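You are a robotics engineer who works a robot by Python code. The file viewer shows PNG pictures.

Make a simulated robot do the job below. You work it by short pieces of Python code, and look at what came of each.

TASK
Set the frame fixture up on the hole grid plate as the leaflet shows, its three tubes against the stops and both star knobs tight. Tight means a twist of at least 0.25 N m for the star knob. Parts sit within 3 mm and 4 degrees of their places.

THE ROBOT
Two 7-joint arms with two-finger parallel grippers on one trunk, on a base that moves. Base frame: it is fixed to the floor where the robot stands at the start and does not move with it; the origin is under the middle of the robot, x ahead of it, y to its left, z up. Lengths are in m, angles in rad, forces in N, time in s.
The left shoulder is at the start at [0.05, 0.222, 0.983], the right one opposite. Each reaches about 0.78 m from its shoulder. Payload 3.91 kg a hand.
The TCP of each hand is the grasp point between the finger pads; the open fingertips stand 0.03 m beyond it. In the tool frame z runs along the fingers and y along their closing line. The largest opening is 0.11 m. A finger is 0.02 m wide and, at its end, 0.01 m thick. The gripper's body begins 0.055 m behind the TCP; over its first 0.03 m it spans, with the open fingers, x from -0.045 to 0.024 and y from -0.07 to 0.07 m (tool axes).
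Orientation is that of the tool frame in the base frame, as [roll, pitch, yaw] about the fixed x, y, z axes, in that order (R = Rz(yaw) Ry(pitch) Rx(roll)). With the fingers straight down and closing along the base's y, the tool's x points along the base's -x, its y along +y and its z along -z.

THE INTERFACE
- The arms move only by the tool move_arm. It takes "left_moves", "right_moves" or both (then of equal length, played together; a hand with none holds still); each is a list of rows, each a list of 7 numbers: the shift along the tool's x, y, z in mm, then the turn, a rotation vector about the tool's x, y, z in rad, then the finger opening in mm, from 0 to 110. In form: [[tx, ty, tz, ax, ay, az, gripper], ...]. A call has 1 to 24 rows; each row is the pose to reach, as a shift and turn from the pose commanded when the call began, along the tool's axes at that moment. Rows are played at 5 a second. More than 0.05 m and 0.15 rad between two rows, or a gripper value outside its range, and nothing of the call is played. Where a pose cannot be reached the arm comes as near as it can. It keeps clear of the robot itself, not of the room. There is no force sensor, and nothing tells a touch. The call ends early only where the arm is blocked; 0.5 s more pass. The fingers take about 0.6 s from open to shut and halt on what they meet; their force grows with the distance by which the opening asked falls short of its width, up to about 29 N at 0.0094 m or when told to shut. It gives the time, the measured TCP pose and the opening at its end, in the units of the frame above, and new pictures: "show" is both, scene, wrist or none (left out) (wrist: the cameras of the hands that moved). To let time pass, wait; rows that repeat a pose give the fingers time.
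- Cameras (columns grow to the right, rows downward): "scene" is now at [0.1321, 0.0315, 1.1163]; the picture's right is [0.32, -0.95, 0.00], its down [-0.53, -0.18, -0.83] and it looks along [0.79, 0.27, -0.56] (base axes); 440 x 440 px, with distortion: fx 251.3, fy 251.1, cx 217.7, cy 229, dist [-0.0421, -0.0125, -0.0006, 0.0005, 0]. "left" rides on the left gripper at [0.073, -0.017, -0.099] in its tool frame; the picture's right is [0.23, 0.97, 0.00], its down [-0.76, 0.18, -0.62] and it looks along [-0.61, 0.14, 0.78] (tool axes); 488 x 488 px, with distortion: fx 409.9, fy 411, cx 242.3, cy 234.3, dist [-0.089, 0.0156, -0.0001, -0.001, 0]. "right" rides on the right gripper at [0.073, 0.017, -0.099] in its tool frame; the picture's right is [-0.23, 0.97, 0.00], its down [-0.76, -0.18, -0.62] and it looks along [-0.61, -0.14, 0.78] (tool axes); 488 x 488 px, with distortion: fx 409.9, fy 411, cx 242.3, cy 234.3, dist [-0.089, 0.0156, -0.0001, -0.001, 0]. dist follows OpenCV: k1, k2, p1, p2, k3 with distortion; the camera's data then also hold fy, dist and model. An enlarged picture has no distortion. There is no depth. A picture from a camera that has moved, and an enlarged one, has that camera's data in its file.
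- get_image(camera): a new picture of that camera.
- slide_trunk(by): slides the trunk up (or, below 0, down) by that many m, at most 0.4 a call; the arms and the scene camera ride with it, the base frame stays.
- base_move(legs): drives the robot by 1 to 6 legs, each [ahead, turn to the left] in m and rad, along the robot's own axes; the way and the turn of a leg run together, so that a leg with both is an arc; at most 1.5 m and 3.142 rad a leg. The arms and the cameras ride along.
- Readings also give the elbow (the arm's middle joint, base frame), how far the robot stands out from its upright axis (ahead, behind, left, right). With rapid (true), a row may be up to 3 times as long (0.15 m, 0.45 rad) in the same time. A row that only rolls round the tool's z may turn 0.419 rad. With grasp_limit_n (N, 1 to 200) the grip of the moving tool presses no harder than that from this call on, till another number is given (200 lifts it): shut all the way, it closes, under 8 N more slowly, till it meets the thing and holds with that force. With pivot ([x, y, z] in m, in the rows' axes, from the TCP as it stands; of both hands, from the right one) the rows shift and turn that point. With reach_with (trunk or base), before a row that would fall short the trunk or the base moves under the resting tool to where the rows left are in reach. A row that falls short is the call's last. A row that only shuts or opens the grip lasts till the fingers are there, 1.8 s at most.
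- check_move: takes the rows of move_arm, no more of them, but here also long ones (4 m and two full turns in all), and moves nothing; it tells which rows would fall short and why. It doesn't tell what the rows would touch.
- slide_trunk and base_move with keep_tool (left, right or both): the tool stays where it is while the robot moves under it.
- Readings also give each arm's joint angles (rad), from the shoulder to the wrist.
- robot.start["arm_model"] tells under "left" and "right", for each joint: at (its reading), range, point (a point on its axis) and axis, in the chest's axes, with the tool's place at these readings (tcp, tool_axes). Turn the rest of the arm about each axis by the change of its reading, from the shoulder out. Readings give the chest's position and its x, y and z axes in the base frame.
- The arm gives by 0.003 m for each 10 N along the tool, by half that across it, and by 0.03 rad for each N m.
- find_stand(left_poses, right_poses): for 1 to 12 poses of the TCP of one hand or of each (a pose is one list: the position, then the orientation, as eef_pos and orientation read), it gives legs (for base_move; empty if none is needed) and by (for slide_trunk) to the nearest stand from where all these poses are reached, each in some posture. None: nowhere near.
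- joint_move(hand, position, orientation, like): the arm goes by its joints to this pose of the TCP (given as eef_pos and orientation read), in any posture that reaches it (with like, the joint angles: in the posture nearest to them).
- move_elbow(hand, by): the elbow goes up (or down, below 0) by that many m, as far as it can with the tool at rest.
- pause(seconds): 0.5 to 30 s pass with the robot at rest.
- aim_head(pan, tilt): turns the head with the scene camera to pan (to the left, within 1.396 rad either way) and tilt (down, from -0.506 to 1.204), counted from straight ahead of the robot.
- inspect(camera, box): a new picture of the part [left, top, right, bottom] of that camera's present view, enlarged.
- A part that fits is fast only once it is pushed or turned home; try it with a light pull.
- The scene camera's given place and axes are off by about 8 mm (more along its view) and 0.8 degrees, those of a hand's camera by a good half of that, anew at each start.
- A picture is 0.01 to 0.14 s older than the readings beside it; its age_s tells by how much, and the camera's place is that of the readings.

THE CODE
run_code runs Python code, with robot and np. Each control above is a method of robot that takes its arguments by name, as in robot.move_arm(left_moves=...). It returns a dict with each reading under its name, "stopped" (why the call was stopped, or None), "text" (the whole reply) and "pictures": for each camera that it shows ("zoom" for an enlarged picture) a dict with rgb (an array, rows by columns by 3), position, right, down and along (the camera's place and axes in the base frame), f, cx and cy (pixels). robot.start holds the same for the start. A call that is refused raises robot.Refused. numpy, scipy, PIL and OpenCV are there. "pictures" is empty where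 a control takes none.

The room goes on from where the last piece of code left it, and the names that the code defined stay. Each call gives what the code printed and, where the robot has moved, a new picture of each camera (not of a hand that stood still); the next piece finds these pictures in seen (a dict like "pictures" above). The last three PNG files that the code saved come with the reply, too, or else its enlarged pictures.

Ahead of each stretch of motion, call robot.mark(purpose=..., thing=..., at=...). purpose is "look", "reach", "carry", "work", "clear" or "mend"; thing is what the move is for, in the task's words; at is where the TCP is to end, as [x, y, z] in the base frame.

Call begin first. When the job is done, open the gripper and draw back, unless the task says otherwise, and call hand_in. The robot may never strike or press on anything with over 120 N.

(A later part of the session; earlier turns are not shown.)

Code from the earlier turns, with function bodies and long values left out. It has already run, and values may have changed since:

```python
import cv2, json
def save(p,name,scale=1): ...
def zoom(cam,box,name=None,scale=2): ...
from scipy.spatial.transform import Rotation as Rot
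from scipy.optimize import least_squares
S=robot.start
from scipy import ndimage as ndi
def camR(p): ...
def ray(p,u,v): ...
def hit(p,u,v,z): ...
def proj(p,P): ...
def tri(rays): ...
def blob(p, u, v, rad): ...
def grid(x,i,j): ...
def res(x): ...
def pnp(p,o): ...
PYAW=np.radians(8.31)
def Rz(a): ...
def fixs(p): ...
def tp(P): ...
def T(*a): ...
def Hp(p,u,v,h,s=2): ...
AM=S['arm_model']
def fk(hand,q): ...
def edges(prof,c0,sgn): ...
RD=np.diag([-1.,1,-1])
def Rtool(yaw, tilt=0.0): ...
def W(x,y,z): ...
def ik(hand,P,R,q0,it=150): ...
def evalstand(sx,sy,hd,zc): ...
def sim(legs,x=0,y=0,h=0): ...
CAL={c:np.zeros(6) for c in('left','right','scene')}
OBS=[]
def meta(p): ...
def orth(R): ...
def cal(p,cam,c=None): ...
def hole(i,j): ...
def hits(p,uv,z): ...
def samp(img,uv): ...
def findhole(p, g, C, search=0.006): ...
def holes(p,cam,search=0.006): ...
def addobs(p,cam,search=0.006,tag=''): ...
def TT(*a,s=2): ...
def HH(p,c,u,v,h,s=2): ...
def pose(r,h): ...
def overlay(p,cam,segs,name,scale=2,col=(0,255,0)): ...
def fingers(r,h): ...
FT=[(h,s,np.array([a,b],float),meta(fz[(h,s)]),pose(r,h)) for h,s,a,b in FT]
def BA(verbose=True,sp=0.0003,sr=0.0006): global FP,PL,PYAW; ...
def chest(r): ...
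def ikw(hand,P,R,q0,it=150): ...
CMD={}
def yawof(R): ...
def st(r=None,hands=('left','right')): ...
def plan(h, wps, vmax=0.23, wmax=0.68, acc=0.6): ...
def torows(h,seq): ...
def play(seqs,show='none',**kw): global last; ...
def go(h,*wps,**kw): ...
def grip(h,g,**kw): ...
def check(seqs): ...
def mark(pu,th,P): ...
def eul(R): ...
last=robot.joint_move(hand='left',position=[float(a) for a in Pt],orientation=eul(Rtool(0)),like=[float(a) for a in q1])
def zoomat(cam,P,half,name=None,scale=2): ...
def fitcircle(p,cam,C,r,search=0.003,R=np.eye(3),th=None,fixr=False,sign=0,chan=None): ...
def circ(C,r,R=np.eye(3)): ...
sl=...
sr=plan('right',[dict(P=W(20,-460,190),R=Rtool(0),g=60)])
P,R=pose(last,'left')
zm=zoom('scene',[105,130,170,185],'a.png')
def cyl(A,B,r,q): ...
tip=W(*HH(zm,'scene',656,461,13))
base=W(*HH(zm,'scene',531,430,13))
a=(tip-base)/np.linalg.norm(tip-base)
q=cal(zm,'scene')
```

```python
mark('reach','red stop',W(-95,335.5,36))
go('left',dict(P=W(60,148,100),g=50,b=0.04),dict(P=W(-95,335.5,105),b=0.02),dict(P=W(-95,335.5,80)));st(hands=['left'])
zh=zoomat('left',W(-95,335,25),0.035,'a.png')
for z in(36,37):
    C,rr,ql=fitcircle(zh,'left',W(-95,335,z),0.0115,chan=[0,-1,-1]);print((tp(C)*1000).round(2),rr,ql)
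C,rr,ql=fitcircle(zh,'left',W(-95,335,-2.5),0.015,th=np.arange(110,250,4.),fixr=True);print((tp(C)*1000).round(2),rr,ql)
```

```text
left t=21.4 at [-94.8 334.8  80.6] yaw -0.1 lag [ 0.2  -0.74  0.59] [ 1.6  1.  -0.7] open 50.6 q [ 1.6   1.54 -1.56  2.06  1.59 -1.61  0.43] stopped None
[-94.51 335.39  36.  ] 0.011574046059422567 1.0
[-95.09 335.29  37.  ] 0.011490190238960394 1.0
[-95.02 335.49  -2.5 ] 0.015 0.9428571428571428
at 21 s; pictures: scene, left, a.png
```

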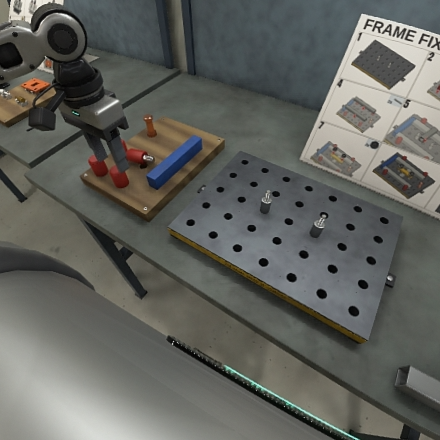

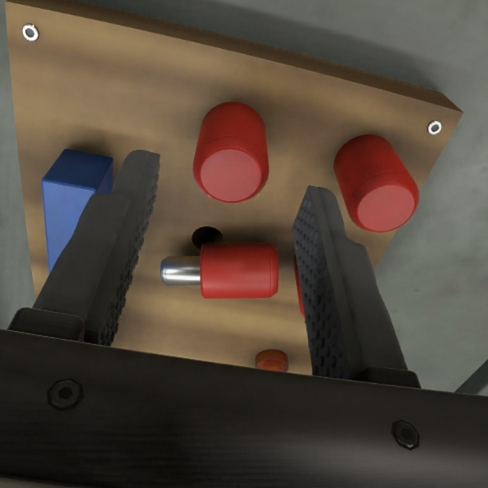

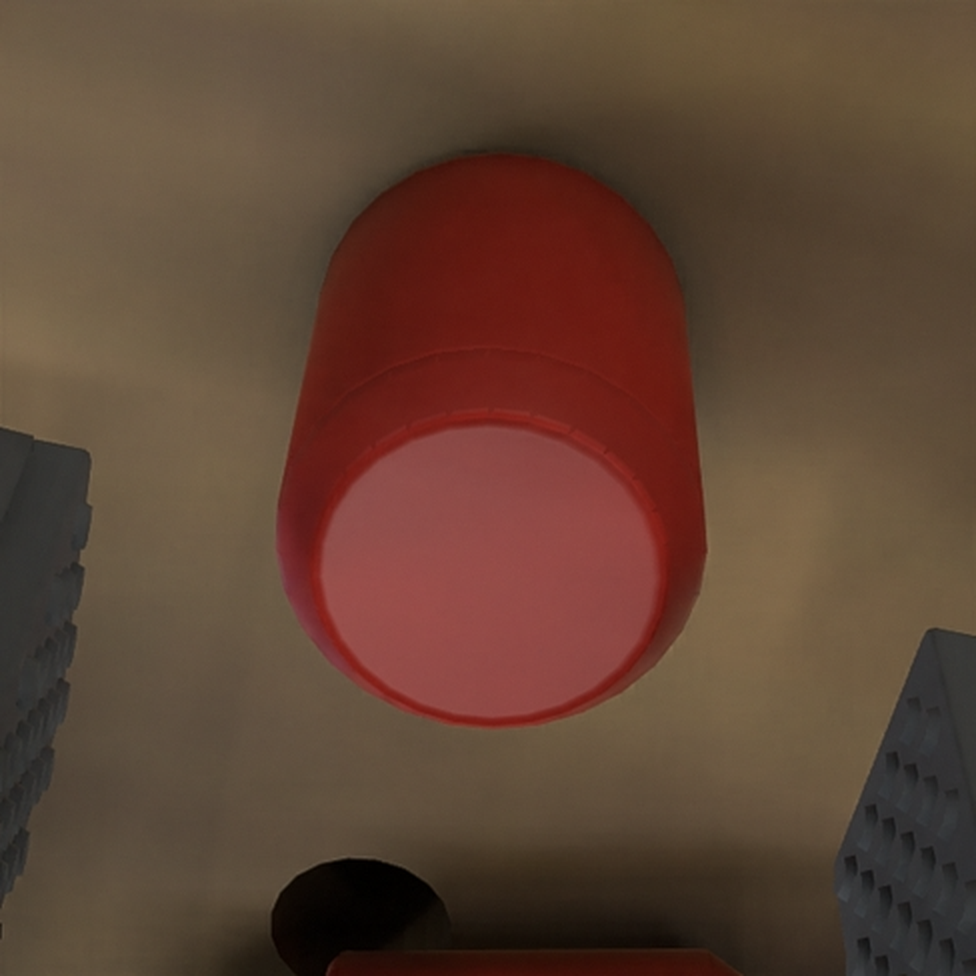

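```python
def intool(C,r=None,h='left'):
    P,R=pose(r or last,h);return (R.T@(C-P)*1000)
def redinhand(name=None,zt=-0.003):
    P,R=pose(last,'left');z=zoomat('left',P+R@[0,0,0.018],0.032,name)
    C,rr,ql=fitcircle(z,'left',P+R@[0,0,zt],0.0122,search=0.0025,th=np.arange(-60,61,3.),fixr=True)
    B,rb,qb=fitcircle(z,'left',P+R@[0,0,zt+0.0395],0.015,search=0.003,th=np.arange(125,245,3.),fixr=True)
    print('top',intool(C).round(2),round(ql,2),'bottom',intool(B).round(2),round(qb,2));return z,C,B
go('left',dict(P=W(-95.1,335.7,33.5),v=0.12));st(hands=['left'])
grip('left',0);st(hands=['left']);redinhand('a.png')
mark('carry','red stop',W(100,100,36))
go('left',dict(P=W(-95.1,335.7,47),v=0.03));st(hands=['left']);_=redinhand('b.png')
```

```text
left t=22.5 at [-95.  335.8  33.8] yaw -0.0 lag [0.15 0.1  0.29] [ 2.6 -1.   1.3] open 50.6 q [ 1.49  1.54 -1.62  2.05  1.51 -1.46  0.43] stopped None
left t=23.2 at [-95.  335.8  33.7] yaw -0.0 lag [0.05 0.11 0.19] [ 2.6 -1.   1.3] open 29.6 q [ 1.49  1.54 -1.62  2.05  1.51 -1.46  0.43] stopped None
top [-1.21 -0.72 -3.  ] 1.0 bottom [-1.69 -0.71 36.5 ] 1.0
left t=24.3 at [-94.5 335.7  47.6] yaw -0.0 lag [0.64 0.02 0.59] [ 2.6 -1.   1.3] open 29.6 q [ 1.51  1.54 -1.59  2.05  1.53 -1.5   0.43] stopped None
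top [-1.25  0.3  -3.  ] 0.95 bottom [-1.3  0.4 36.5] 0.88
at 24 s; pictures: scene, left, a.png, b.png
```

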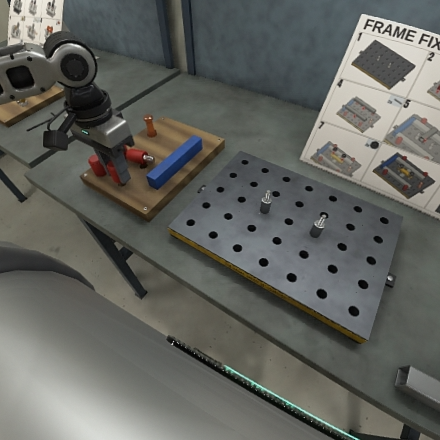

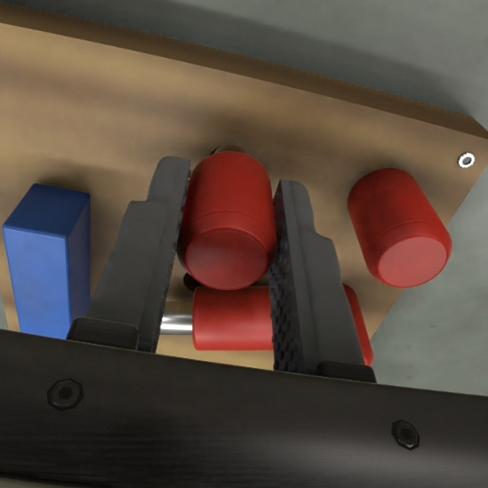

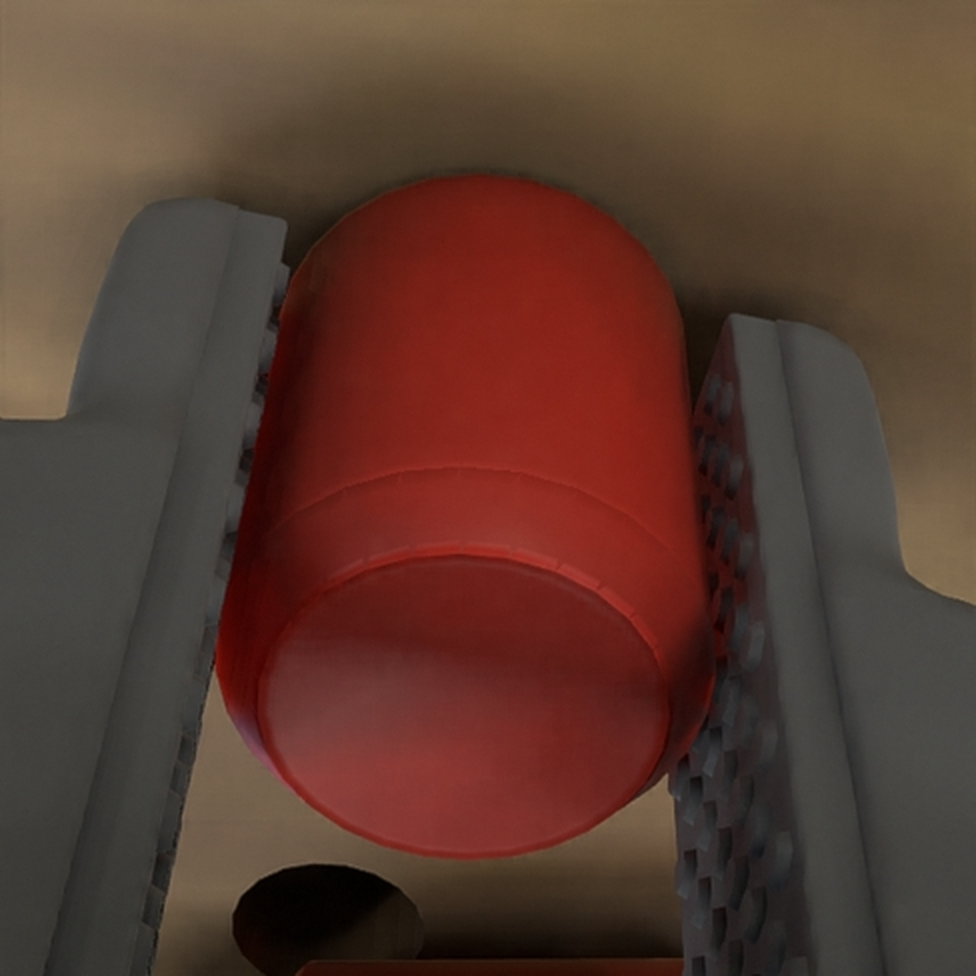

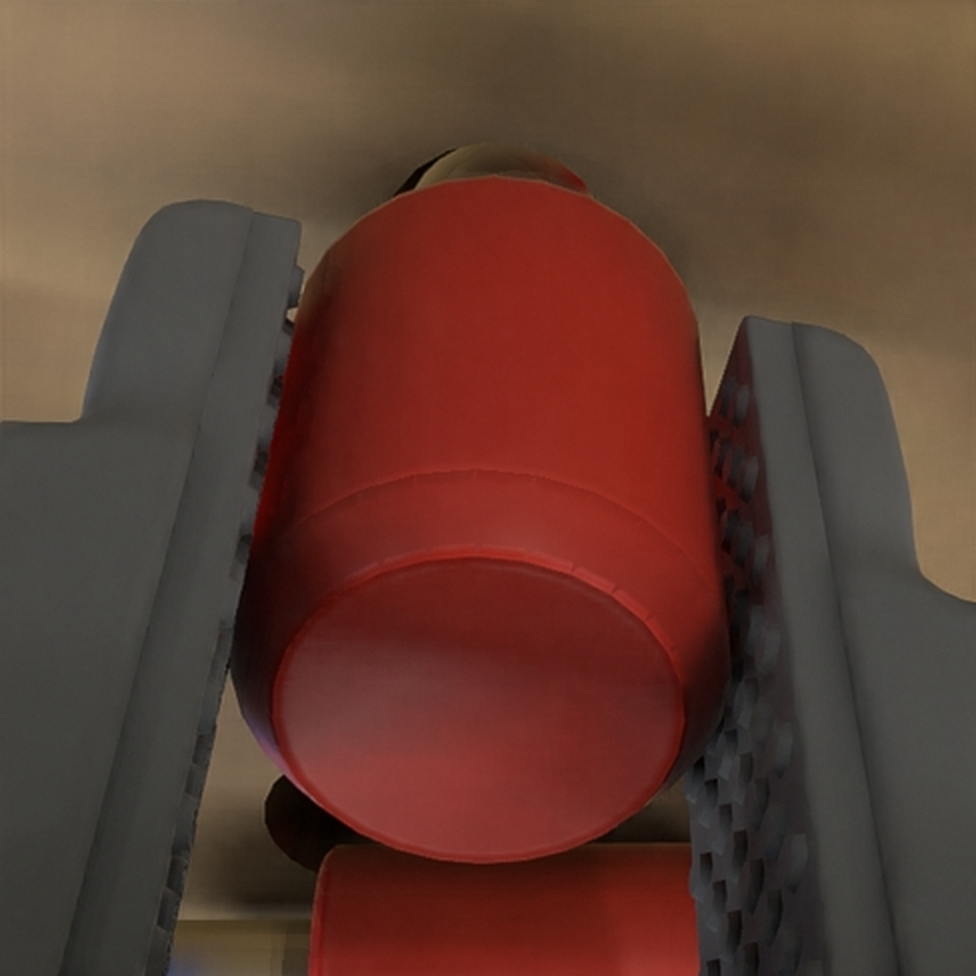

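```python
go('left',dict(P=W(-95.3,335.5,66),v=0.04));st(hands=['left']);z,C,B=redinhand('a.png')
assert last['left_opening']>0.028 and np.linalg.norm(intool(B)[:2]-[-1.3,0.4])<1.5
go('left',dict(P=W(-95.3,335.5,120),b=0.025),dict(P=W(99,100,118),b=0.03),dict(P=W(99,100,72)),vmax=0.18,acc=0.4);st(hands=['left'])
z,C,B=redinhand('b.png')
P,R=pose(last,'left');zsc=zoomat('scene',P+[0,0,-0.04],0.05,'c.png')
```

```text
left t=25.2 at [-95.2 337.7  66.5] yaw -0.0 lag [0.12 2.15 0.49] [ 2.6 -1.   1.3] open 29.6 q [ 1.54  1.54 -1.55  2.05  1.57 -1.56  0.42] stopped None
top [-2.22  1.97 -2.99] 0.32 bottom [-0.    0.67 36.5 ] 0.5
left t=28.4 at [99.5 99.9 70.5] yaw -0.0 lag [ 0.46 -0.09 -1.51] [2.6 1.  1.3] open 29.6 q [ 1.57  0.53 -1.56  1.42  1.56 -1.58  0.81] stopped None
top [-3.56 -0.17 -3.  ] 0.68 bottom [-2.83  0.29 36.5 ] 0.9
at 28 s; pictures: scene, left, a.png, b.png, c.png
```

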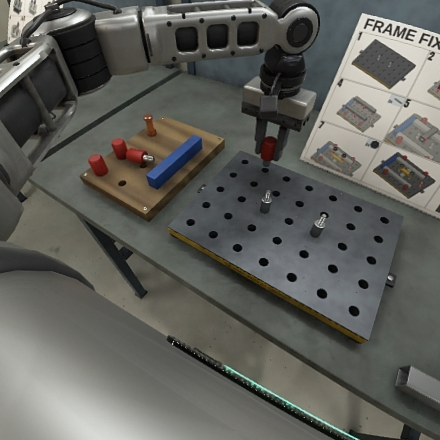

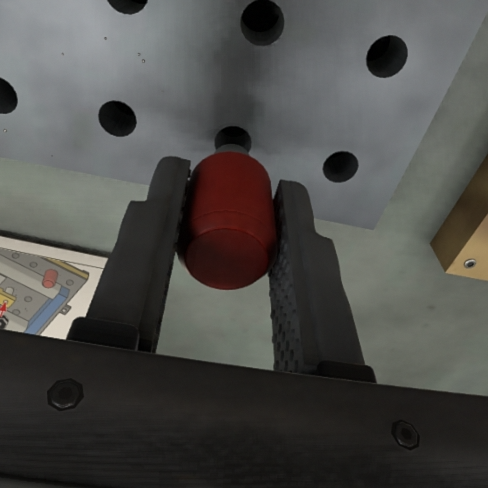

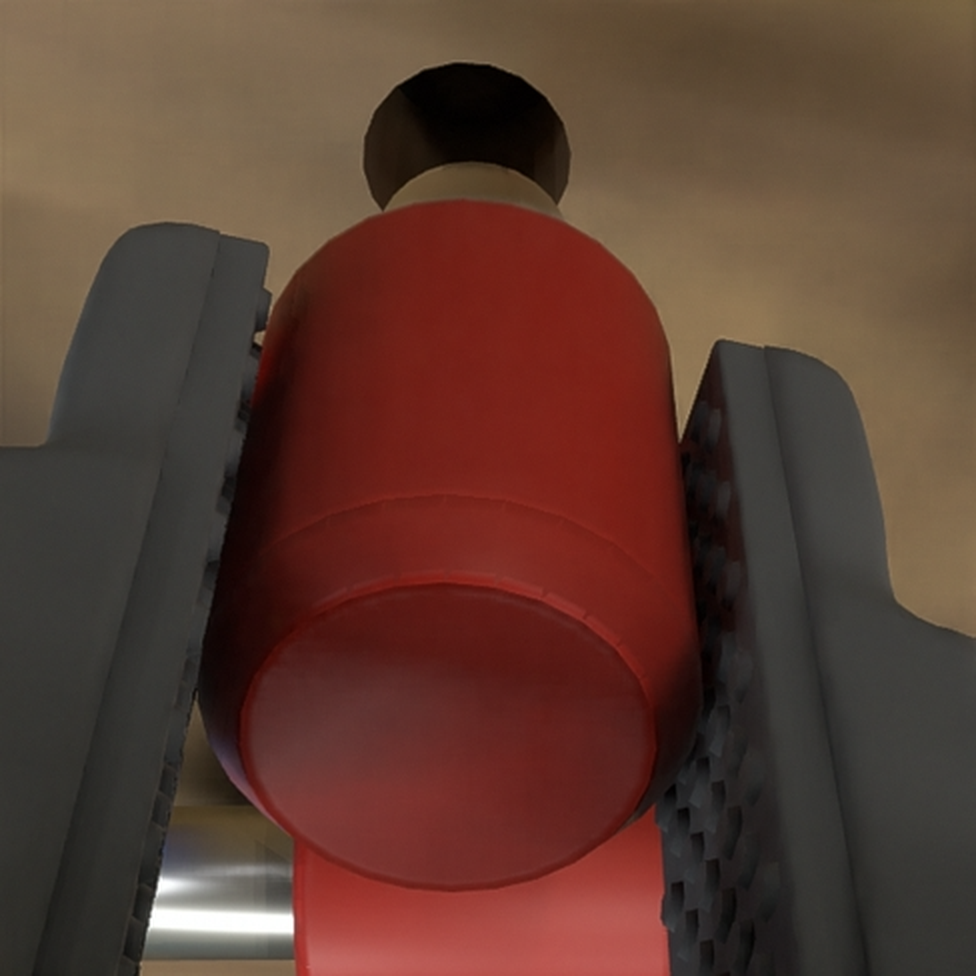

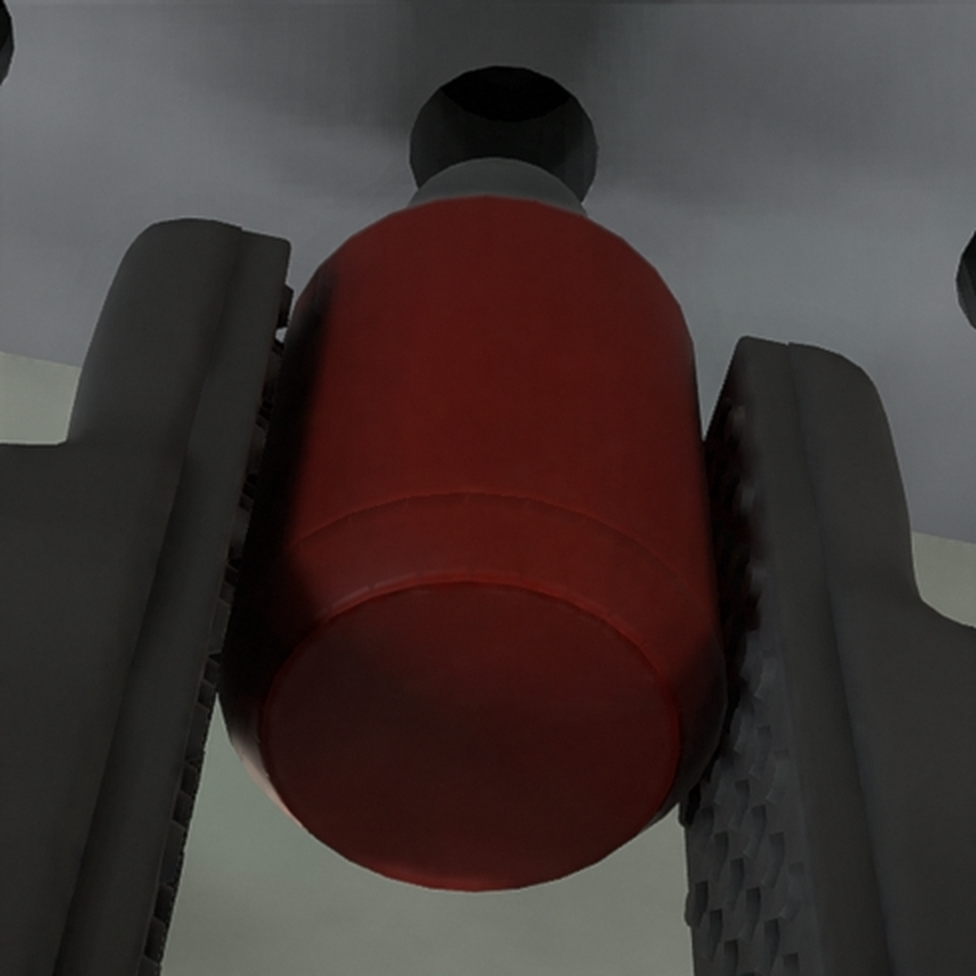

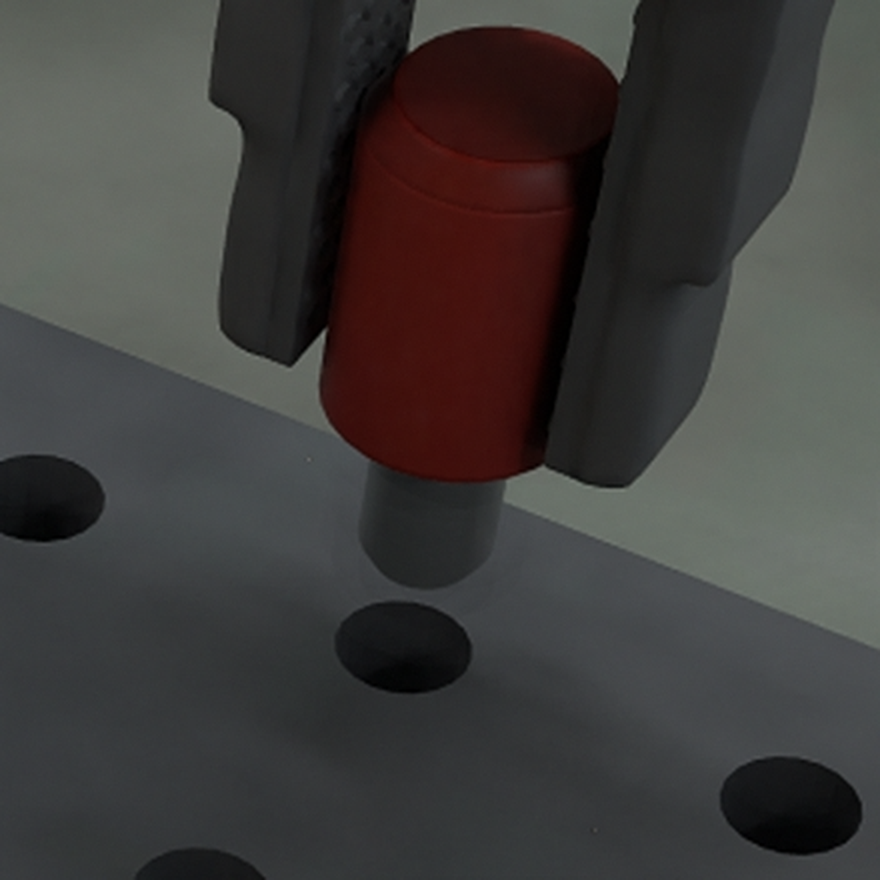

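```python
r1=robot.get_image(camera='left');print(list(r1.keys()));print(r1['text'])
r2=robot.inspect(camera='left',box=[100,50,380,330]);print(list(r2.keys()))
print(meta(r1['pictures']['left']))
for h in('left','right'):
    P,R=pose(S,h);p_=S['pictures'][h];print(h,R.T@(p_['position']-P),(camR(p_)@R).round(4))
```

```text
['stopped', 'text', 'taken', 'pictures']
taken
['stopped', 'text', '1.69 times; it has an f, cx and cy of its own', 'pictures']
{'position': array([0.6583, 0.4397, 1.0468]), 'right': array([-0.3686,  0.9297, -0.0002]), 'down': array([0.7256, 0.2878, 0.625 ]), 'along': array([ 0.5812,  0.2302, -0.7806]), 'f': 409.9, 'cx': 242.3, 'cy': 234.3, 'fy': 411.0, 'dist': array([-0.089 ,  0.0156, -0.0001, -0.001 ,  0.    ]), 'model': 'radial', 'age_s': 0.038}
left [ 0.0727 -0.0167 -0.0989] [[ 0.2279  0.9737  0.0001]
 [-0.7625  0.1786 -0.6218]
 [-0.6055  0.1416  0.7831]]
right [ 0.0736  0.0181 -0.0964] [[-0.2258  0.9742  0.0027]
 [-0.7623 -0.175  -0.623 ]
 [-0.6064 -0.1427  0.7822]]
at 28 s; pictures: 075_zoom.png
```

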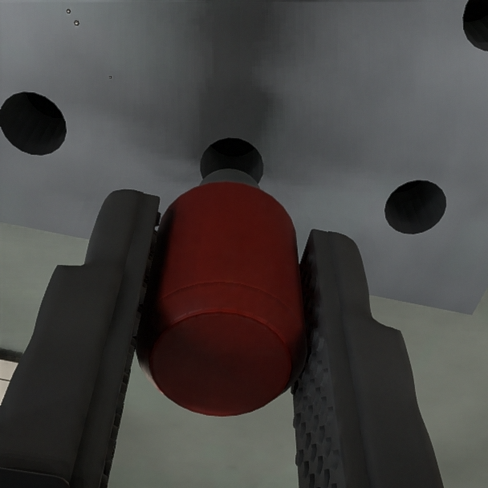

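```python
for h in('left','right'):
    Rm=np.array(AM[h]['tool_axes']).T;Pm=np.array(AM[h]['tcp'])+S['chest position'];p_=S['pictures'][h];print(h,Rm.T@(p_['position']-Pm),(camR(p_)@Rm).round(4).tolist())
def mount(h):
    s=1 if h=='left' else -1;az=np.arctan2(0.017,0.073);t=np.arccos(0.7826)
    u=np.array([-np.cos(az),s*np.sin(az),0]);al=u*np.sin(t)+[0,0,np.cos(t)];dn=u*np.cos(t)-[0,0,np.sin(t)]
    return np.array([0.073,-s*0.017,-0.099]),np.array([np.cross(dn,al),dn,al])
print(mount('left'),mount('right'))
def tool(p,h):
    m,A=mount(h);R=orth(camR(p)).T@A;return np.array(p['position'])-R@m,R
def now(h): return tool(robot.get_image(camera=h)['pictures'][h],h)
def st(hands=('left','right')):
    for h in hands:
        P,R=now(h);Pc,Rc=CMD[h];Pr,Rr=pose(last,h)
        print(h,'t=%.1f'%last['time'],'at',(tp(P)*1000).round(1),'yaw %.1f'%yawof(R),'lag',(Rz(PYAW).T@(P-Pc)*1000).round(2),(Rz(PYAW).T@Rot.from_matrix(R@Rc.T).as_rotvec()*1000).round(1),'| read',(Rz(PYAW).T@(Pr-Pc)*1000).round(1),'open %.1f'%(last[h+'_opening']*1000),'q',np.round(last[h+'_joint angles'],2),last['stopped'] or '')
st()
FT=[(h,s,uv,p_,tool(p_,h)) for h,s,uv,p_,_ in FT]
print(addobs(zoom('left',[0,0,488,300]),'left',0.005,'red1'))
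BA(2)
```

```text
left [ 0.0726 -0.016  -0.099 ] [[0.2271, 0.9738, 0.0005], [-0.7628, 0.1783, -0.6215], [-0.6054, 0.1408, 0.7834]]
right [ 0.0738  0.0169 -0.0983] [[-0.2255, 0.9742, 0.0014], [-0.7621, -0.1755, -0.6232], [-0.6069, -0.1416, 0.782]]
(array([ 0.073, -0.017, -0.099]), array([[ 0.2268,  0.9739,  0.    ],
       [-0.7622,  0.1775, -0.6225],
       [-0.6063,  0.1412,  0.7826]])) (array([ 0.073,  0.017, -0.099]), array([[-0.2268,  0.9739,  0.    ],
       [-0.7622, -0.1775, -0.6225],
       [-0.6063, -0.1412,  0.7826]]))
left t=28.4 at [ 99.6 101.6  70.4] yaw 0.0 lag [ 0.6   1.63 -1.57] [ 0.5 -3.2  1.3] | read [ 0.5 -0.1 -1.5] open 29.6 q [ 1.57  0.53 -1.56  1.42  1.56 -1.58  0.81] 
right t=28.4 at [  21.2 -461.   189.2] yaw -0.2 lag [ 1.56 -0.37 -0.87] [ 3.9 -1.9 -1.6] | read [1.7 1.5 1.2] open 60.0 q [ 2.03  1.34 -1.7   1.76 -1.4   1.86 -2.62] 
4
plate [0.644  0.3534 0.8782] 8.527 sd [0.66 0.29 1.04 0.91] rms 0.4 FP [ 9.8202  1.3303 29.7064]
left [ 4.3 -6.8  0.7  0.4  0.5 -4.8] sd [0.2 0.4 1.2 0.9 0.9 0.9]
right [-0.5  0.   5.2 -5.1  3.1 -6.7] sd [0.4 0.5 1.2 1.9 1.9 1.1]
scene [  0.9   2.  -12.4  -5.8  -9.3   7.7] sd [0.7 0.6 1.1 0.8 1.  0.9]
[ 0.7  0.   0.3  0.9 -0.3 -0.4 -0.3 -0.6 -0.9  0.  -0.5  0.4  0.4  0.5  0.1 -0.8]
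   left start 31 [ 0.16 -0.05 -0.19 -0.13  0.01 -0.13]
   scene start 16 [-0.   -0.09  0.05  0.08 -0.1   0.08]
   left stand 7 [ 0.39 -0.23 -0.24  0.35  0.36  0.26]
   right stand 14 [ 0.23 -0.04  0.23 -0.05  0.2  -0.03]
   scene stand 32 [ 0.    0.09 -0.07 -0.1   0.06 -0.05]
   left over100,100 5 [-0.74  0.65  0.12 -0.39 -0.31 -0.26]
   left red1 4 [-0.1  -0.26  0.08  0.18 -0.15  0.16]
at 28 s; pictures: 078_zoom.png
```

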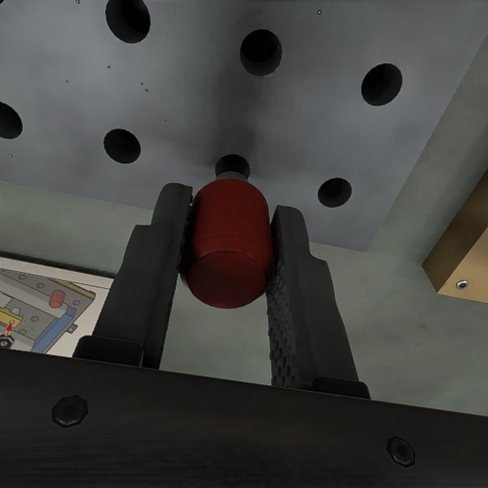

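```python
import functools
BA=functools.partial(BA,sp=0.0007,sr=0.0012)
BA(2)
def fixer(cam,box=None,add=None,search=0.005,quiet=False):
    # returns a function that corrects any picture of this camera taken at the present rest pose
    n=488 if cam!='scene' else 440
    if box is None: box=[0,0,488,360] if cam!='scene' else [160,130,415,350]
    p=zoom(cam,box);o=holes(p,cam,search);e=np.zeros(6)
    if len(o)>=1:
        P=np.array([hole(*k) for k in o]);uv=np.array(list(o.values()))
        f=least_squares(lambda e:np.r_[((proj(cal(p,cam,CAL[cam]+e),P)-uv)/0.25).ravel(),e[:3]/0.0007,e[3:]/0.0012],e,x_scale=0.001,loss='soft_l1',f_scale=2.5);e=f.x
        if add and len(o)>=2: OBS.append(dict(cam=cam,p=meta(p),o=o,tag=add,e=e))
    if not quiet: print(cam,'holes',len(o),'e',(e*1000).round(2))
    F=lambda q:cal(q,cam,e)
    F.p=F(p);F.n=len(o)
    return F
def truth(h,F):
    P,R=tool(F.p,h);Pc,Rc=CMD[h]
    print(h,'true',(tp(P)*1000).round(2),'yaw %.2f'%yawof(R),'lag',(Rz(PYAW).T@(P-Pc)*1000).round(2),(Rz(PYAW).T@Rot.from_matrix(R@Rc.T).as_rotvec()*1000).round(1));return P,R
def redinhand(name=None,zt=-0.003):
    z=zoom('left',[150,125,315,305],name);P,R=tool(z,'left');Rf=R@RD.T
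    C,rr,ql=fitcircle(z,'left',P+R@[0,0,zt],0.0122,search=0.003,R=Rf,th=np.arange(-60,61,3.),fixr=True)
    B,rb,qb=fitcircle(z,'left',P+R@[0,0,zt+0.0395],0.015,search=0.003,R=Rf,th=np.arange(125,245,3.),fixr=True)
    C,B=R.T@(C-P),R.T@(B-P)
    print('top',(C*1000).round(2),round(ql,2),'bottom',(B*1000).round(2),round(qb,2));return z,C,B
F=fixer('left');P,R=truth('left',F)
z,C,B=redinhand();z=F(z)
print('bottom centre in plate frame',tp(P+R@B)*1000)
Fs=fixer('scene',add='red1');zsc=Fs(zsc)
Bw=P+R@B;a=R[:,2]
for p_,cm,nm in((z,'left','a.png'),(zsc,'scene','b.png')):
    q=cal(p_,cm);overlay(p_,cm,cyl(Bw,Bw-a*0.0345,0.015,q)+cyl(Bw,Bw+a*0.019,0.0078,q)+[circ(Bw-a*0.0395,0.0122),circ(W(100,100,0),0.008),circ(Bw+a*0.023,0.006)],nm)
```

```text
plate [0.6441 0.3533 0.8781] 8.505 sd [0.82 0.44 1.26 1.34] rms 0.31 FP [ 9.8207  1.3467 29.6325]
left [ 4.4 -6.8  0.8  0.3 -0.2 -4.7] sd [0.3 0.4 1.4 1.2 1.4 1.2]
right [-0.2  0.2  4.9 -4.4  1.1 -7. ] sd [0.5 0.6 1.4 2.8 2.5 1.6]
scene [  0.9   2.1 -12.2  -5.7  -9.1   7.9] sd [1.  0.9 1.5 1.1 1.4 1.3]
[ 0.4 -0.   0.1  0.9 -0.1 -0.4 -0.2 -0.5 -0.5 -0.  -0.1  0.3  0.2  0.5  0.  -0.8]
   left start 31 [ 0.29 -0.16 -0.19 -0.15  0.01  0.02]
   scene start 16 [ 0.   -0.12  0.04 -0.05 -0.23  0.13]
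   left stand 7 [ 0.61 -0.16 -0.68  0.24  0.32  0.18]
   right stand 14 [ 0.52 -0.06  0.66 -0.2   0.32 -0.15]
   scene stand 32 [ 0.    0.14 -0.14 -0.03  0.1  -0.02]
   left over100,100 5 [-0.94  0.62  0.1  -0.36 -0.24 -0.47]
   left red1 4 [-0.28 -0.34  0.15  0.23 -0.3   0.43]
left holes 4 e [-0.28 -0.34  0.15  0.23 -0.3   0.43]
left true [100.03 100.1   69.55] yaw -0.02 lag [ 0.48  1.27 -1.91] [ 0.5 -3.   0.8]
top [-3.17  0.23 -3.  ] 1.0 bottom [ 0.19 -1.89 36.5 ] 0.23
bottom centre in plate frame [99.9428 98.2347 33.0526]
scene holes 32 e [ 0.06  0.25 -0.09 -0.04  0.07 -0.07]
at 28 s; pictures: a.png, b.png
```

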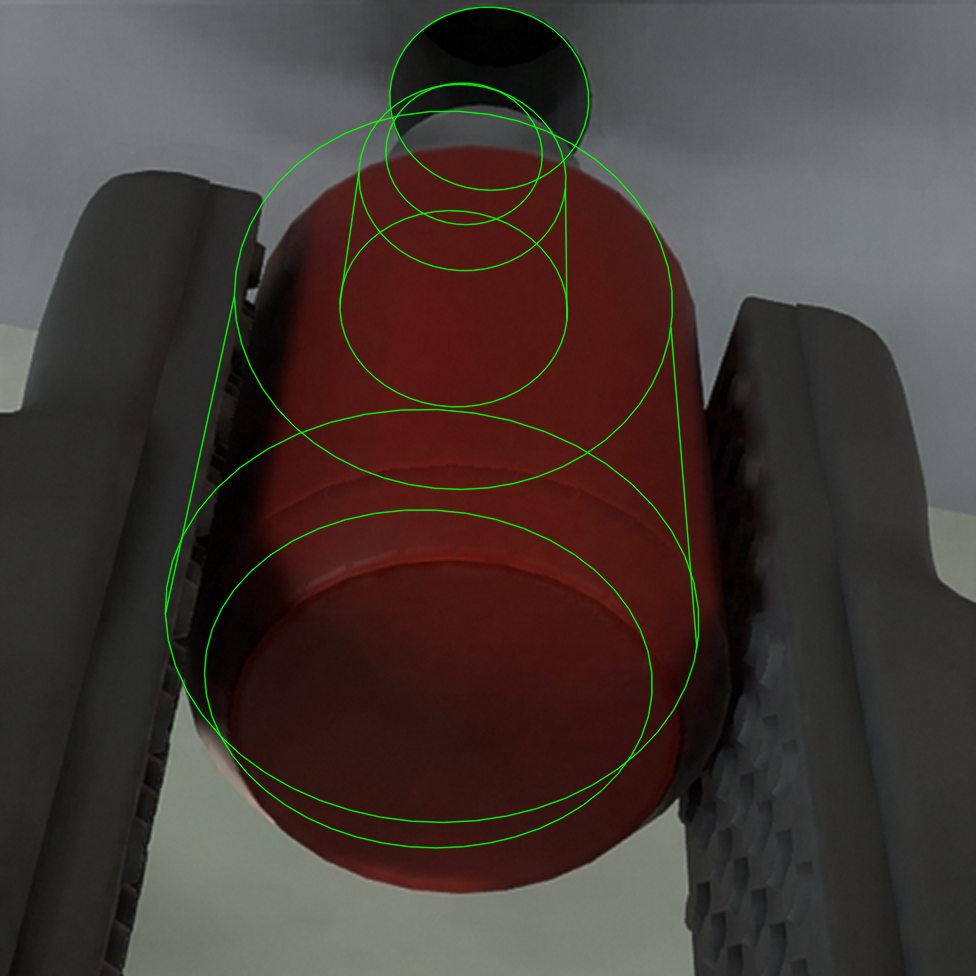

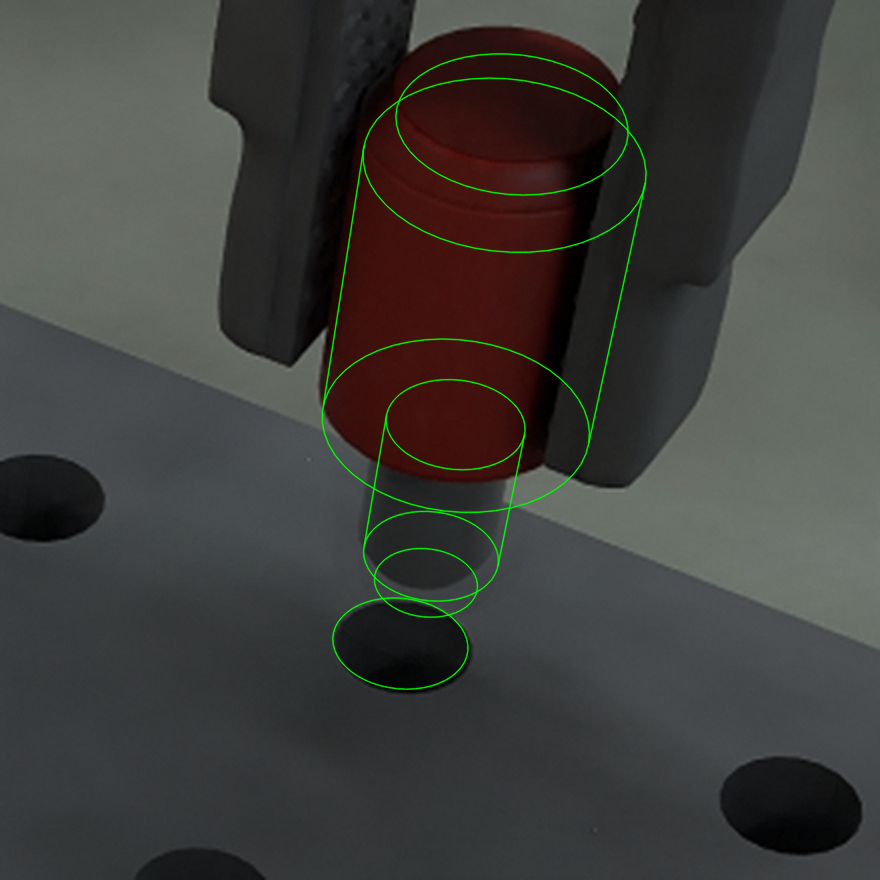

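```python
def half(p):
    if not p.get('_h'): p['cx']-=0.5;p['cy']-=0.5;p['_h']=1
    return p
def zoom(cam,box,name=None,scale=2):
    r=robot.inspect(camera=cam,box=[int(round(b)) for b in box]); z=half(dict(r['pictures']['zoom']))
    if name: save(z,name,scale)
    return z
for ob in OBS: half(ob['p'])
for t in FT: half(t[3])
BA()
def hull(q,curves):
    X=np.vstack(curves);uv=proj(q,X);ix=cv2.convexHull(uv.astype(np.float32),returnPoints=False,clockwise=False)[:,0];return ix
def revpts(prof,n=72):
    th=np.arange(n)*2*np.pi/n;return np.vstack([np.c_[r*np.cos(th),r*np.sin(th),h+0*th] for r,h in prof])
def boxpts(lx,ly,lz): return np.array([[x,y,z] for x in lx for y in ly for z in lz],float)
def outline(q,X,T,step=5):
    # sample points (model frame) and outward normals along the silhouette of the convex set X at pose T
    uv=proj(q,X@T[1].T+T[0]);ix=cv2.convexHull(uv.astype(np.float32),returnPoints=False)[:,0];c=uv[ix].mean(0);M=[];Nn=[];acc=0
    for a,b in zip(ix,np.roll(ix,-1)):
        d=uv[b]-uv[a];L=np.linalg.norm(d)
        if L<1e-6: continue
        n=np.array([d[1],-d[0]])/L;n*=np.sign(n@(uv[a]-c));s=acc
        while s<L: M.append(X[a]+(X[b]-X[a])*s/L);Nn.append(n);s+=step
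        acc=s-L
    return np.array(M),np.array(Nn)
def redness(rgb): g=np.asarray(rgb).astype(float);return (g[...,0]-(g[...,1]+g[...,2])/2)/(g.sum(2)+30)
def blueness(rgb): g=np.asarray(rgb).astype(float);return (g[...,2]-g[...,0])/(g.sum(2)+30)
def fitsil(views,X,T,prior,feat,search=0.004,thr=0.1,keep=None):
    # views: (picture,cam); T=(P,R); prior: sd of shift (model axes) and turn (model axes)
    T0=T;x=np.zeros(6);prior=np.array(prior,float)
    mk=lambda x:(T0[0]+T0[1]@x[:3],T0[1]@Rot.from_rotvec(x[3:]).as_matrix())
    V=[(cal(p,c),ndi.gaussian_filter(feat(p['rgb']),0.8)) for p,c in views]
    for it,s in enumerate((search,search*0.6,min(search,0.0012),min(search,0.0008))):
        D=[];T=mk(x)
        for q,g in V:
            M,Nn=outline(q,X,T)
            if keep: k=keep(M,q);M,Nn=M[k],Nn[k]
            Wp=M@T[1].T+T[0];uv=proj(q,Wp);mmpx=((Wp-q['position'])@q['along']).mean()/q['f']
            h=max(s/mmpx,3);ts=np.arange(-h,h+0.01,0.25);pr=samp(g,uv[:,None]+Nn[:,None]*ts[None,:,None])
            G=-np.gradient(pr,axis=1);ok=~np.isnan(G).any(1);G=np.nan_to_num(G);k=G.argmax(1);i=np.arange(len(k))
            con=pr[i,np.clip(k-10,0,len(ts)-1)]-pr[i,np.clip(k+10,0,len(ts)-1)];ok&=(k>0)&(k<len(ts)-1)&(con>thr)
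            D.append((q,M[ok],Nn[ok],(uv+Nn*ts[k][:,None])[ok],mmpx,len(M)))
        def res(x):
            T=mk(x);return np.concatenate([((proj(q,M@T[1].T+T[0])-E)*Nn).sum(1)*mm/0.00015 for q,M,Nn,E,mm,_ in D if len(M)])
        rho=lambda r:np.sign(r)*np.sqrt(sc**2*np.log1p((r/sc)**2))
        sc=(6,3,1.5,1)[it];f=least_squares(lambda x:np.r_[rho(res(x))*0.5,x/prior],x,x_scale=0.001);x=f.x
    r=res(x);print('  fit: inliers',int((np.abs(r)<2).sum()),'of',[len(d[1]) for d in D],[d[5] for d in D],'moved',(x*1000).round(2))
    return mk(x)
def drawsil(p,cam,Xs,T,name,extra=()):
    q=cal(p,cam);segs=list(extra)
    for X in Xs:
        M,_=outline(q,X,T,2);Wp=M@T[1].T+T[0];segs.append(np.vstack([Wp,Wp[:1]]))
    overlay(p,cam,segs,name)
RED=revpts([(0.0149,0),(0.0149,0.0345),(0.0122,0.040)]);PEG=revpts([(0.0077,0),(0.0077,-0.019),(0.006,-0.022)])
F=fixer('left');P,R=truth('left',F);Fs=fixer('scene')
z=F(zoom('left',[150,125,315,305]));zsc=Fs(zoomat('scene',P+[0,0,-0.03],0.045))
T=fitsil([(z,'left'),(zsc,'scene')],RED,(P+R@[-0.002,0,0.0365],R@RD.T),[.003,.003,.003,.01,.04,1e-6],redness)
print('bottom',tp(T[0])*1000,'axis',Rz(PYAW).T@T[1][:,2],'in tool',R.T@(T[0]-P)*1000)
drawsil(z,'left',[RED,PEG],T,'a.png',[circ(W(100,100,0),0.008)]);drawsil(zsc,'scene',[RED,PEG],T,'b.png',[circ(W(100,100,0),0.008)])
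```

```text
plate [0.6441 0.3535 0.8782] 8.505 sd [0.81 0.44 1.24 1.31] rms 0.28 FP [ 9.8176  1.339  29.6702]
left [ 4.5 -6.7  0.8  1.1 -1.  -4.7] sd [0.3 0.4 1.4 1.3 1.4 1.2]
right [-0.1  0.3  5.  -3.3  0.5 -7.2] sd [0.5 0.6 1.4 2.8 2.5 1.6]
scene [  0.6   1.8 -12.4  -5.1  -9.9   7.8] sd [0.9 0.8 1.4 0.9 1.2 1.2]
left holes 4 e [-0.24 -0.34  0.13  0.27 -0.27  0.35]
left true [99.95 99.9  69.47] yaw -0.01 lag [ 0.46  1.31 -1.9 ] [ 0.5 -2.9  0.9]
scene holes 32 e [ 0.04  0.11 -0.19 -0.02 -0.05 -0.04]
  fit: inliers 188 of [141, 76] [208, 137] moved [ -1.43  -0.08   3.14   6.77 -44.27  -0.  ]
bottom [100.6186  99.8359  36.1129] axis [-0.0472 -0.0072  0.9989] in tool [-0.5688 -0.0844 33.3638]
at 28 s; pictures: a.png, b.png
```

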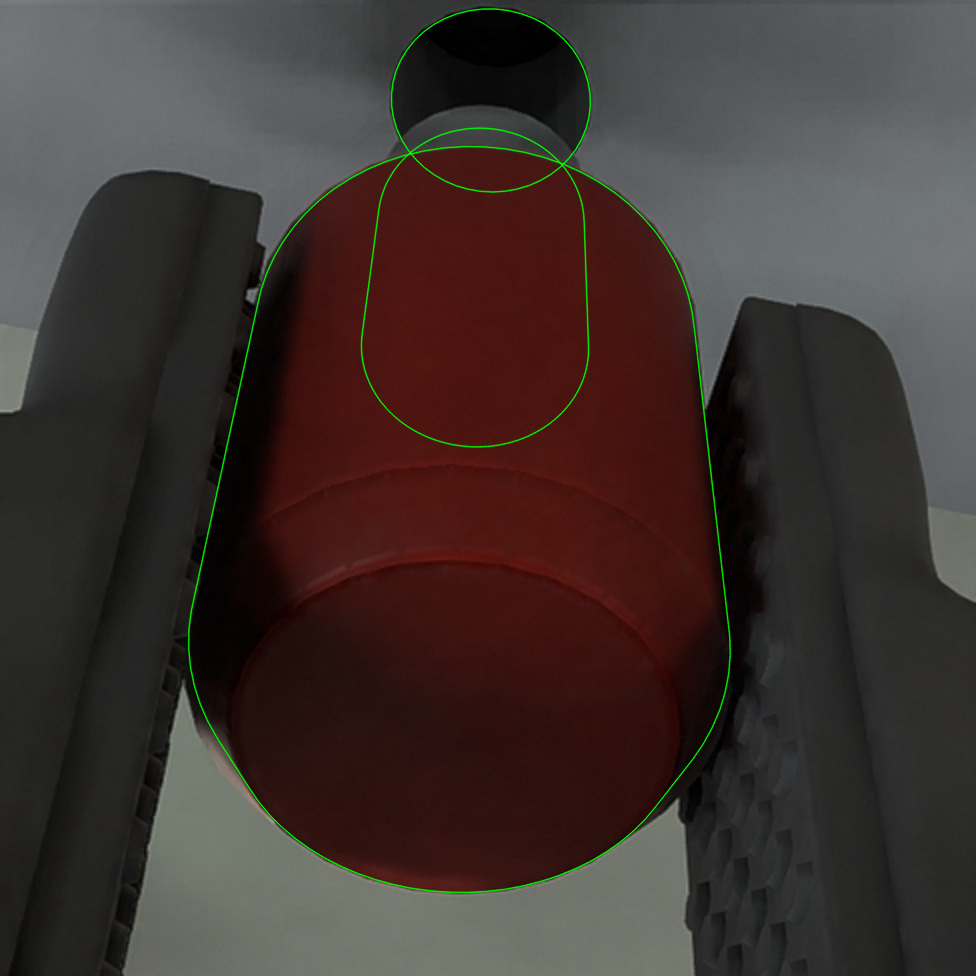

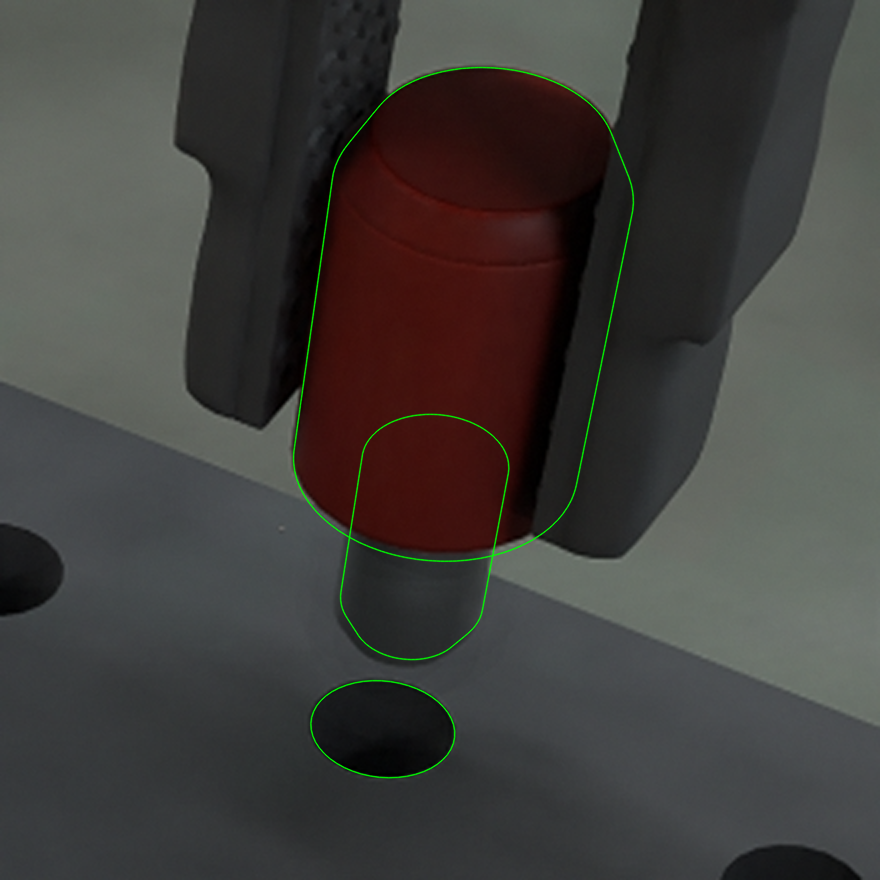

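```python
for H in(0.036,0.037,0.038,0.039):
    RED=revpts([(0.0149,0),(0.0149,H-0.0045),(0.0122,H)])
    T=fitsil([(z,'left'),(zsc,'scene')],RED,(P+R@[-0.002,0,0.034],R@RD.T),[.003,.003,.003,.003,.04,1e-6],redness,search=0.003)
    print(H,'bottom',tp(T[0])*1000,'axis',Rz(PYAW).T@T[1][:,2],'in tool',R.T@(T[0]-P)*1000)
RED=revpts([(0.0149,0),(0.0149,0.0335),(0.0122,0.038)])
T=fitsil([(z,'left'),(zsc,'scene')],RED,(P+R@[-0.002,0,0.034],R@RD.T),[.003,.003,.003,.003,.04,1e-6],redness,search=0.003)
drawsil(z,'left',[RED,PEG],T,'a.png',[circ(W(100,100,0),0.008)]);drawsil(zsc,'scene',[RED,PEG],T,'b.png',[circ(W(100,100,0),0.008)])
```

```text
fit: inliers 172 of [142, 62] [209, 132] moved [-4.06 -0.7   5.53 -2.   12.95 -0.  ]
0.036 bottom [97.9781 99.2232 40.9942] axis [0.01   0.0015 0.9999] in tool [ 2.0572 -0.6955 28.4745]
  fit: inliers 184 of [140, 69] [209, 134] moved [-3.31 -0.53  4.08 -1.51  1.93 -0.  ]
0.037 bottom [98.7333 99.3862 39.5498] axis [-0.001  0.001  1.   ] in tool [ 1.3063 -0.533  29.9212]
  fit: inliers 193 of [136, 90] [209, 135] moved [-2.6  -0.35  2.61 -0.96 -5.94  0.  ]
0.038 bottom [99.4482 99.5701 38.0833] axis [-0.0089  0.0005  1.    ] in tool [ 0.5957 -0.3496 31.3899]
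  fit: inliers 209 of [140, 90] [209, 136] moved [ -2.08  -0.28   1.89   2.26 -33.13   0.  ]
0.039 bottom [99.9708 99.6357 37.3673] axis [-0.0361 -0.0027  0.9993] in tool [ 0.0753 -0.2842 32.1074]
  fit: inliers 193 of [136, 90] [209, 135] moved [-2.6  -0.35  2.61 -0.96 -5.94  0.  ]
at 28 s; pictures: a.png, b.png
```

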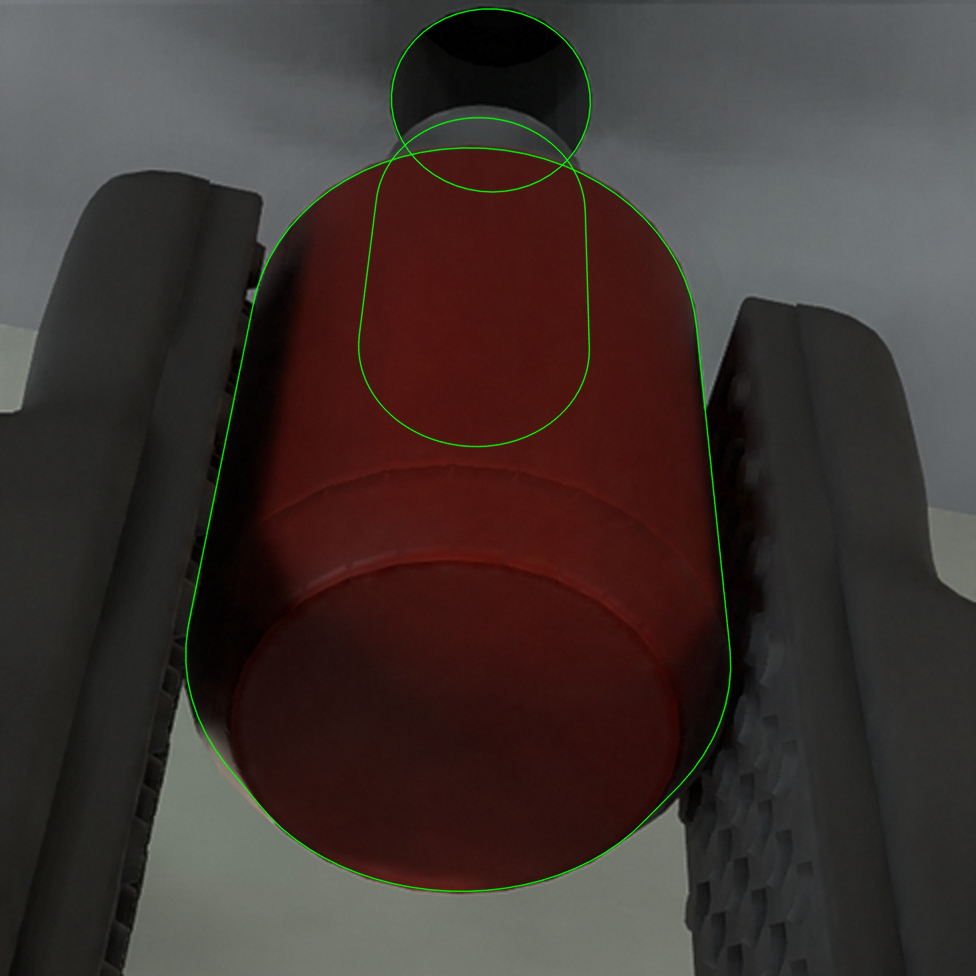

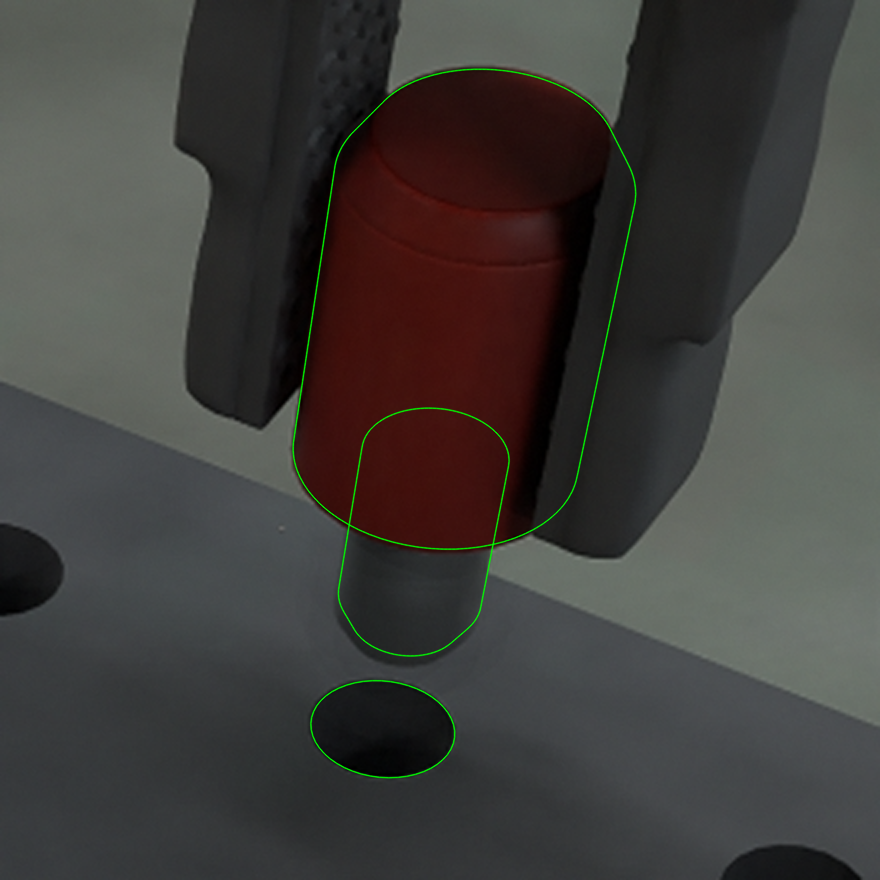

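```python
PEG=revpts([(0.0078,0),(0.0078,-0.021),(0.006,-0.024)])
def shift(h,dx=0,dy=0,dz=0): return CMD[h][0]+Rz(PYAW)@np.array([dx,dy,dz])/1000
mark('carry','red stop',W(100,100,32))
go('left',dict(P=shift('left',0.3,0.4,-10),v=0.05),dict(P=shift('left',0.3,0.4,-22),v=0.025),dict(P=shift('left',0.3,0.4,-40),v=0.04));st(['left'])
def redcheck(guess,names=('a.png','b.png'),sbox=None,search=0.003):
    F=fixer('left');P,R=truth('left',F);Fs=fixer('scene',quiet=True)
    z=F(zoom('left',[150,125,315,305]));zsc=Fs(zoomat('scene',P+[0,0,-0.03],0.045))
    T=fitsil([(z,'left'),(zsc,'scene')],RED,(P+R@np.array(guess)/1000,R@RD.T),[.003,.001,.002,.003,.02,1e-6],redness,search=search)
    print('bottom',(tp(T[0])*1000).round(2),'axis',(Rz(PYAW).T@T[1][:,2]).round(3),'in tool',(R.T@(T[0]-P)*1000).round(2))
    if names: drawsil(z,'left',[RED,PEG],T,names[0]);drawsil(zsc,'scene',[RED,PEG],T,names[1])
    return T,P,R
T,P,R=redcheck([0.5,-0.3,31.5])
```

```text
left t=29.8 at [100.3 101.6  33. ] yaw 0.0 lag [0.53 2.58 1.67] [ 1.3 -3.5  1.3] | read [ 1.  -1.6  3.3] open 29.6 q [ 1.5   0.53 -1.57  1.41  1.51 -1.52  0.8 ] 
left holes 4 e [-1.6   0.07 -0.38  0.27 -0.53  0.09]
left true [100.49  99.9   33.36] yaw -0.01 lag [0.7  0.91 1.99] [ 0.8 -3.4  0.9]
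  fit: inliers 194 of [138, 88] [209, 134] moved [-0.18  0.06 -0.01 -0.15  1.99  0.  ]
bottom [99.92 99.69  1.85] axis [-0.001 -0.001  1.   ] in tool [ 0.68 -0.24 31.51]
at 30 s; pictures: scene, left, a.png, b.png
```

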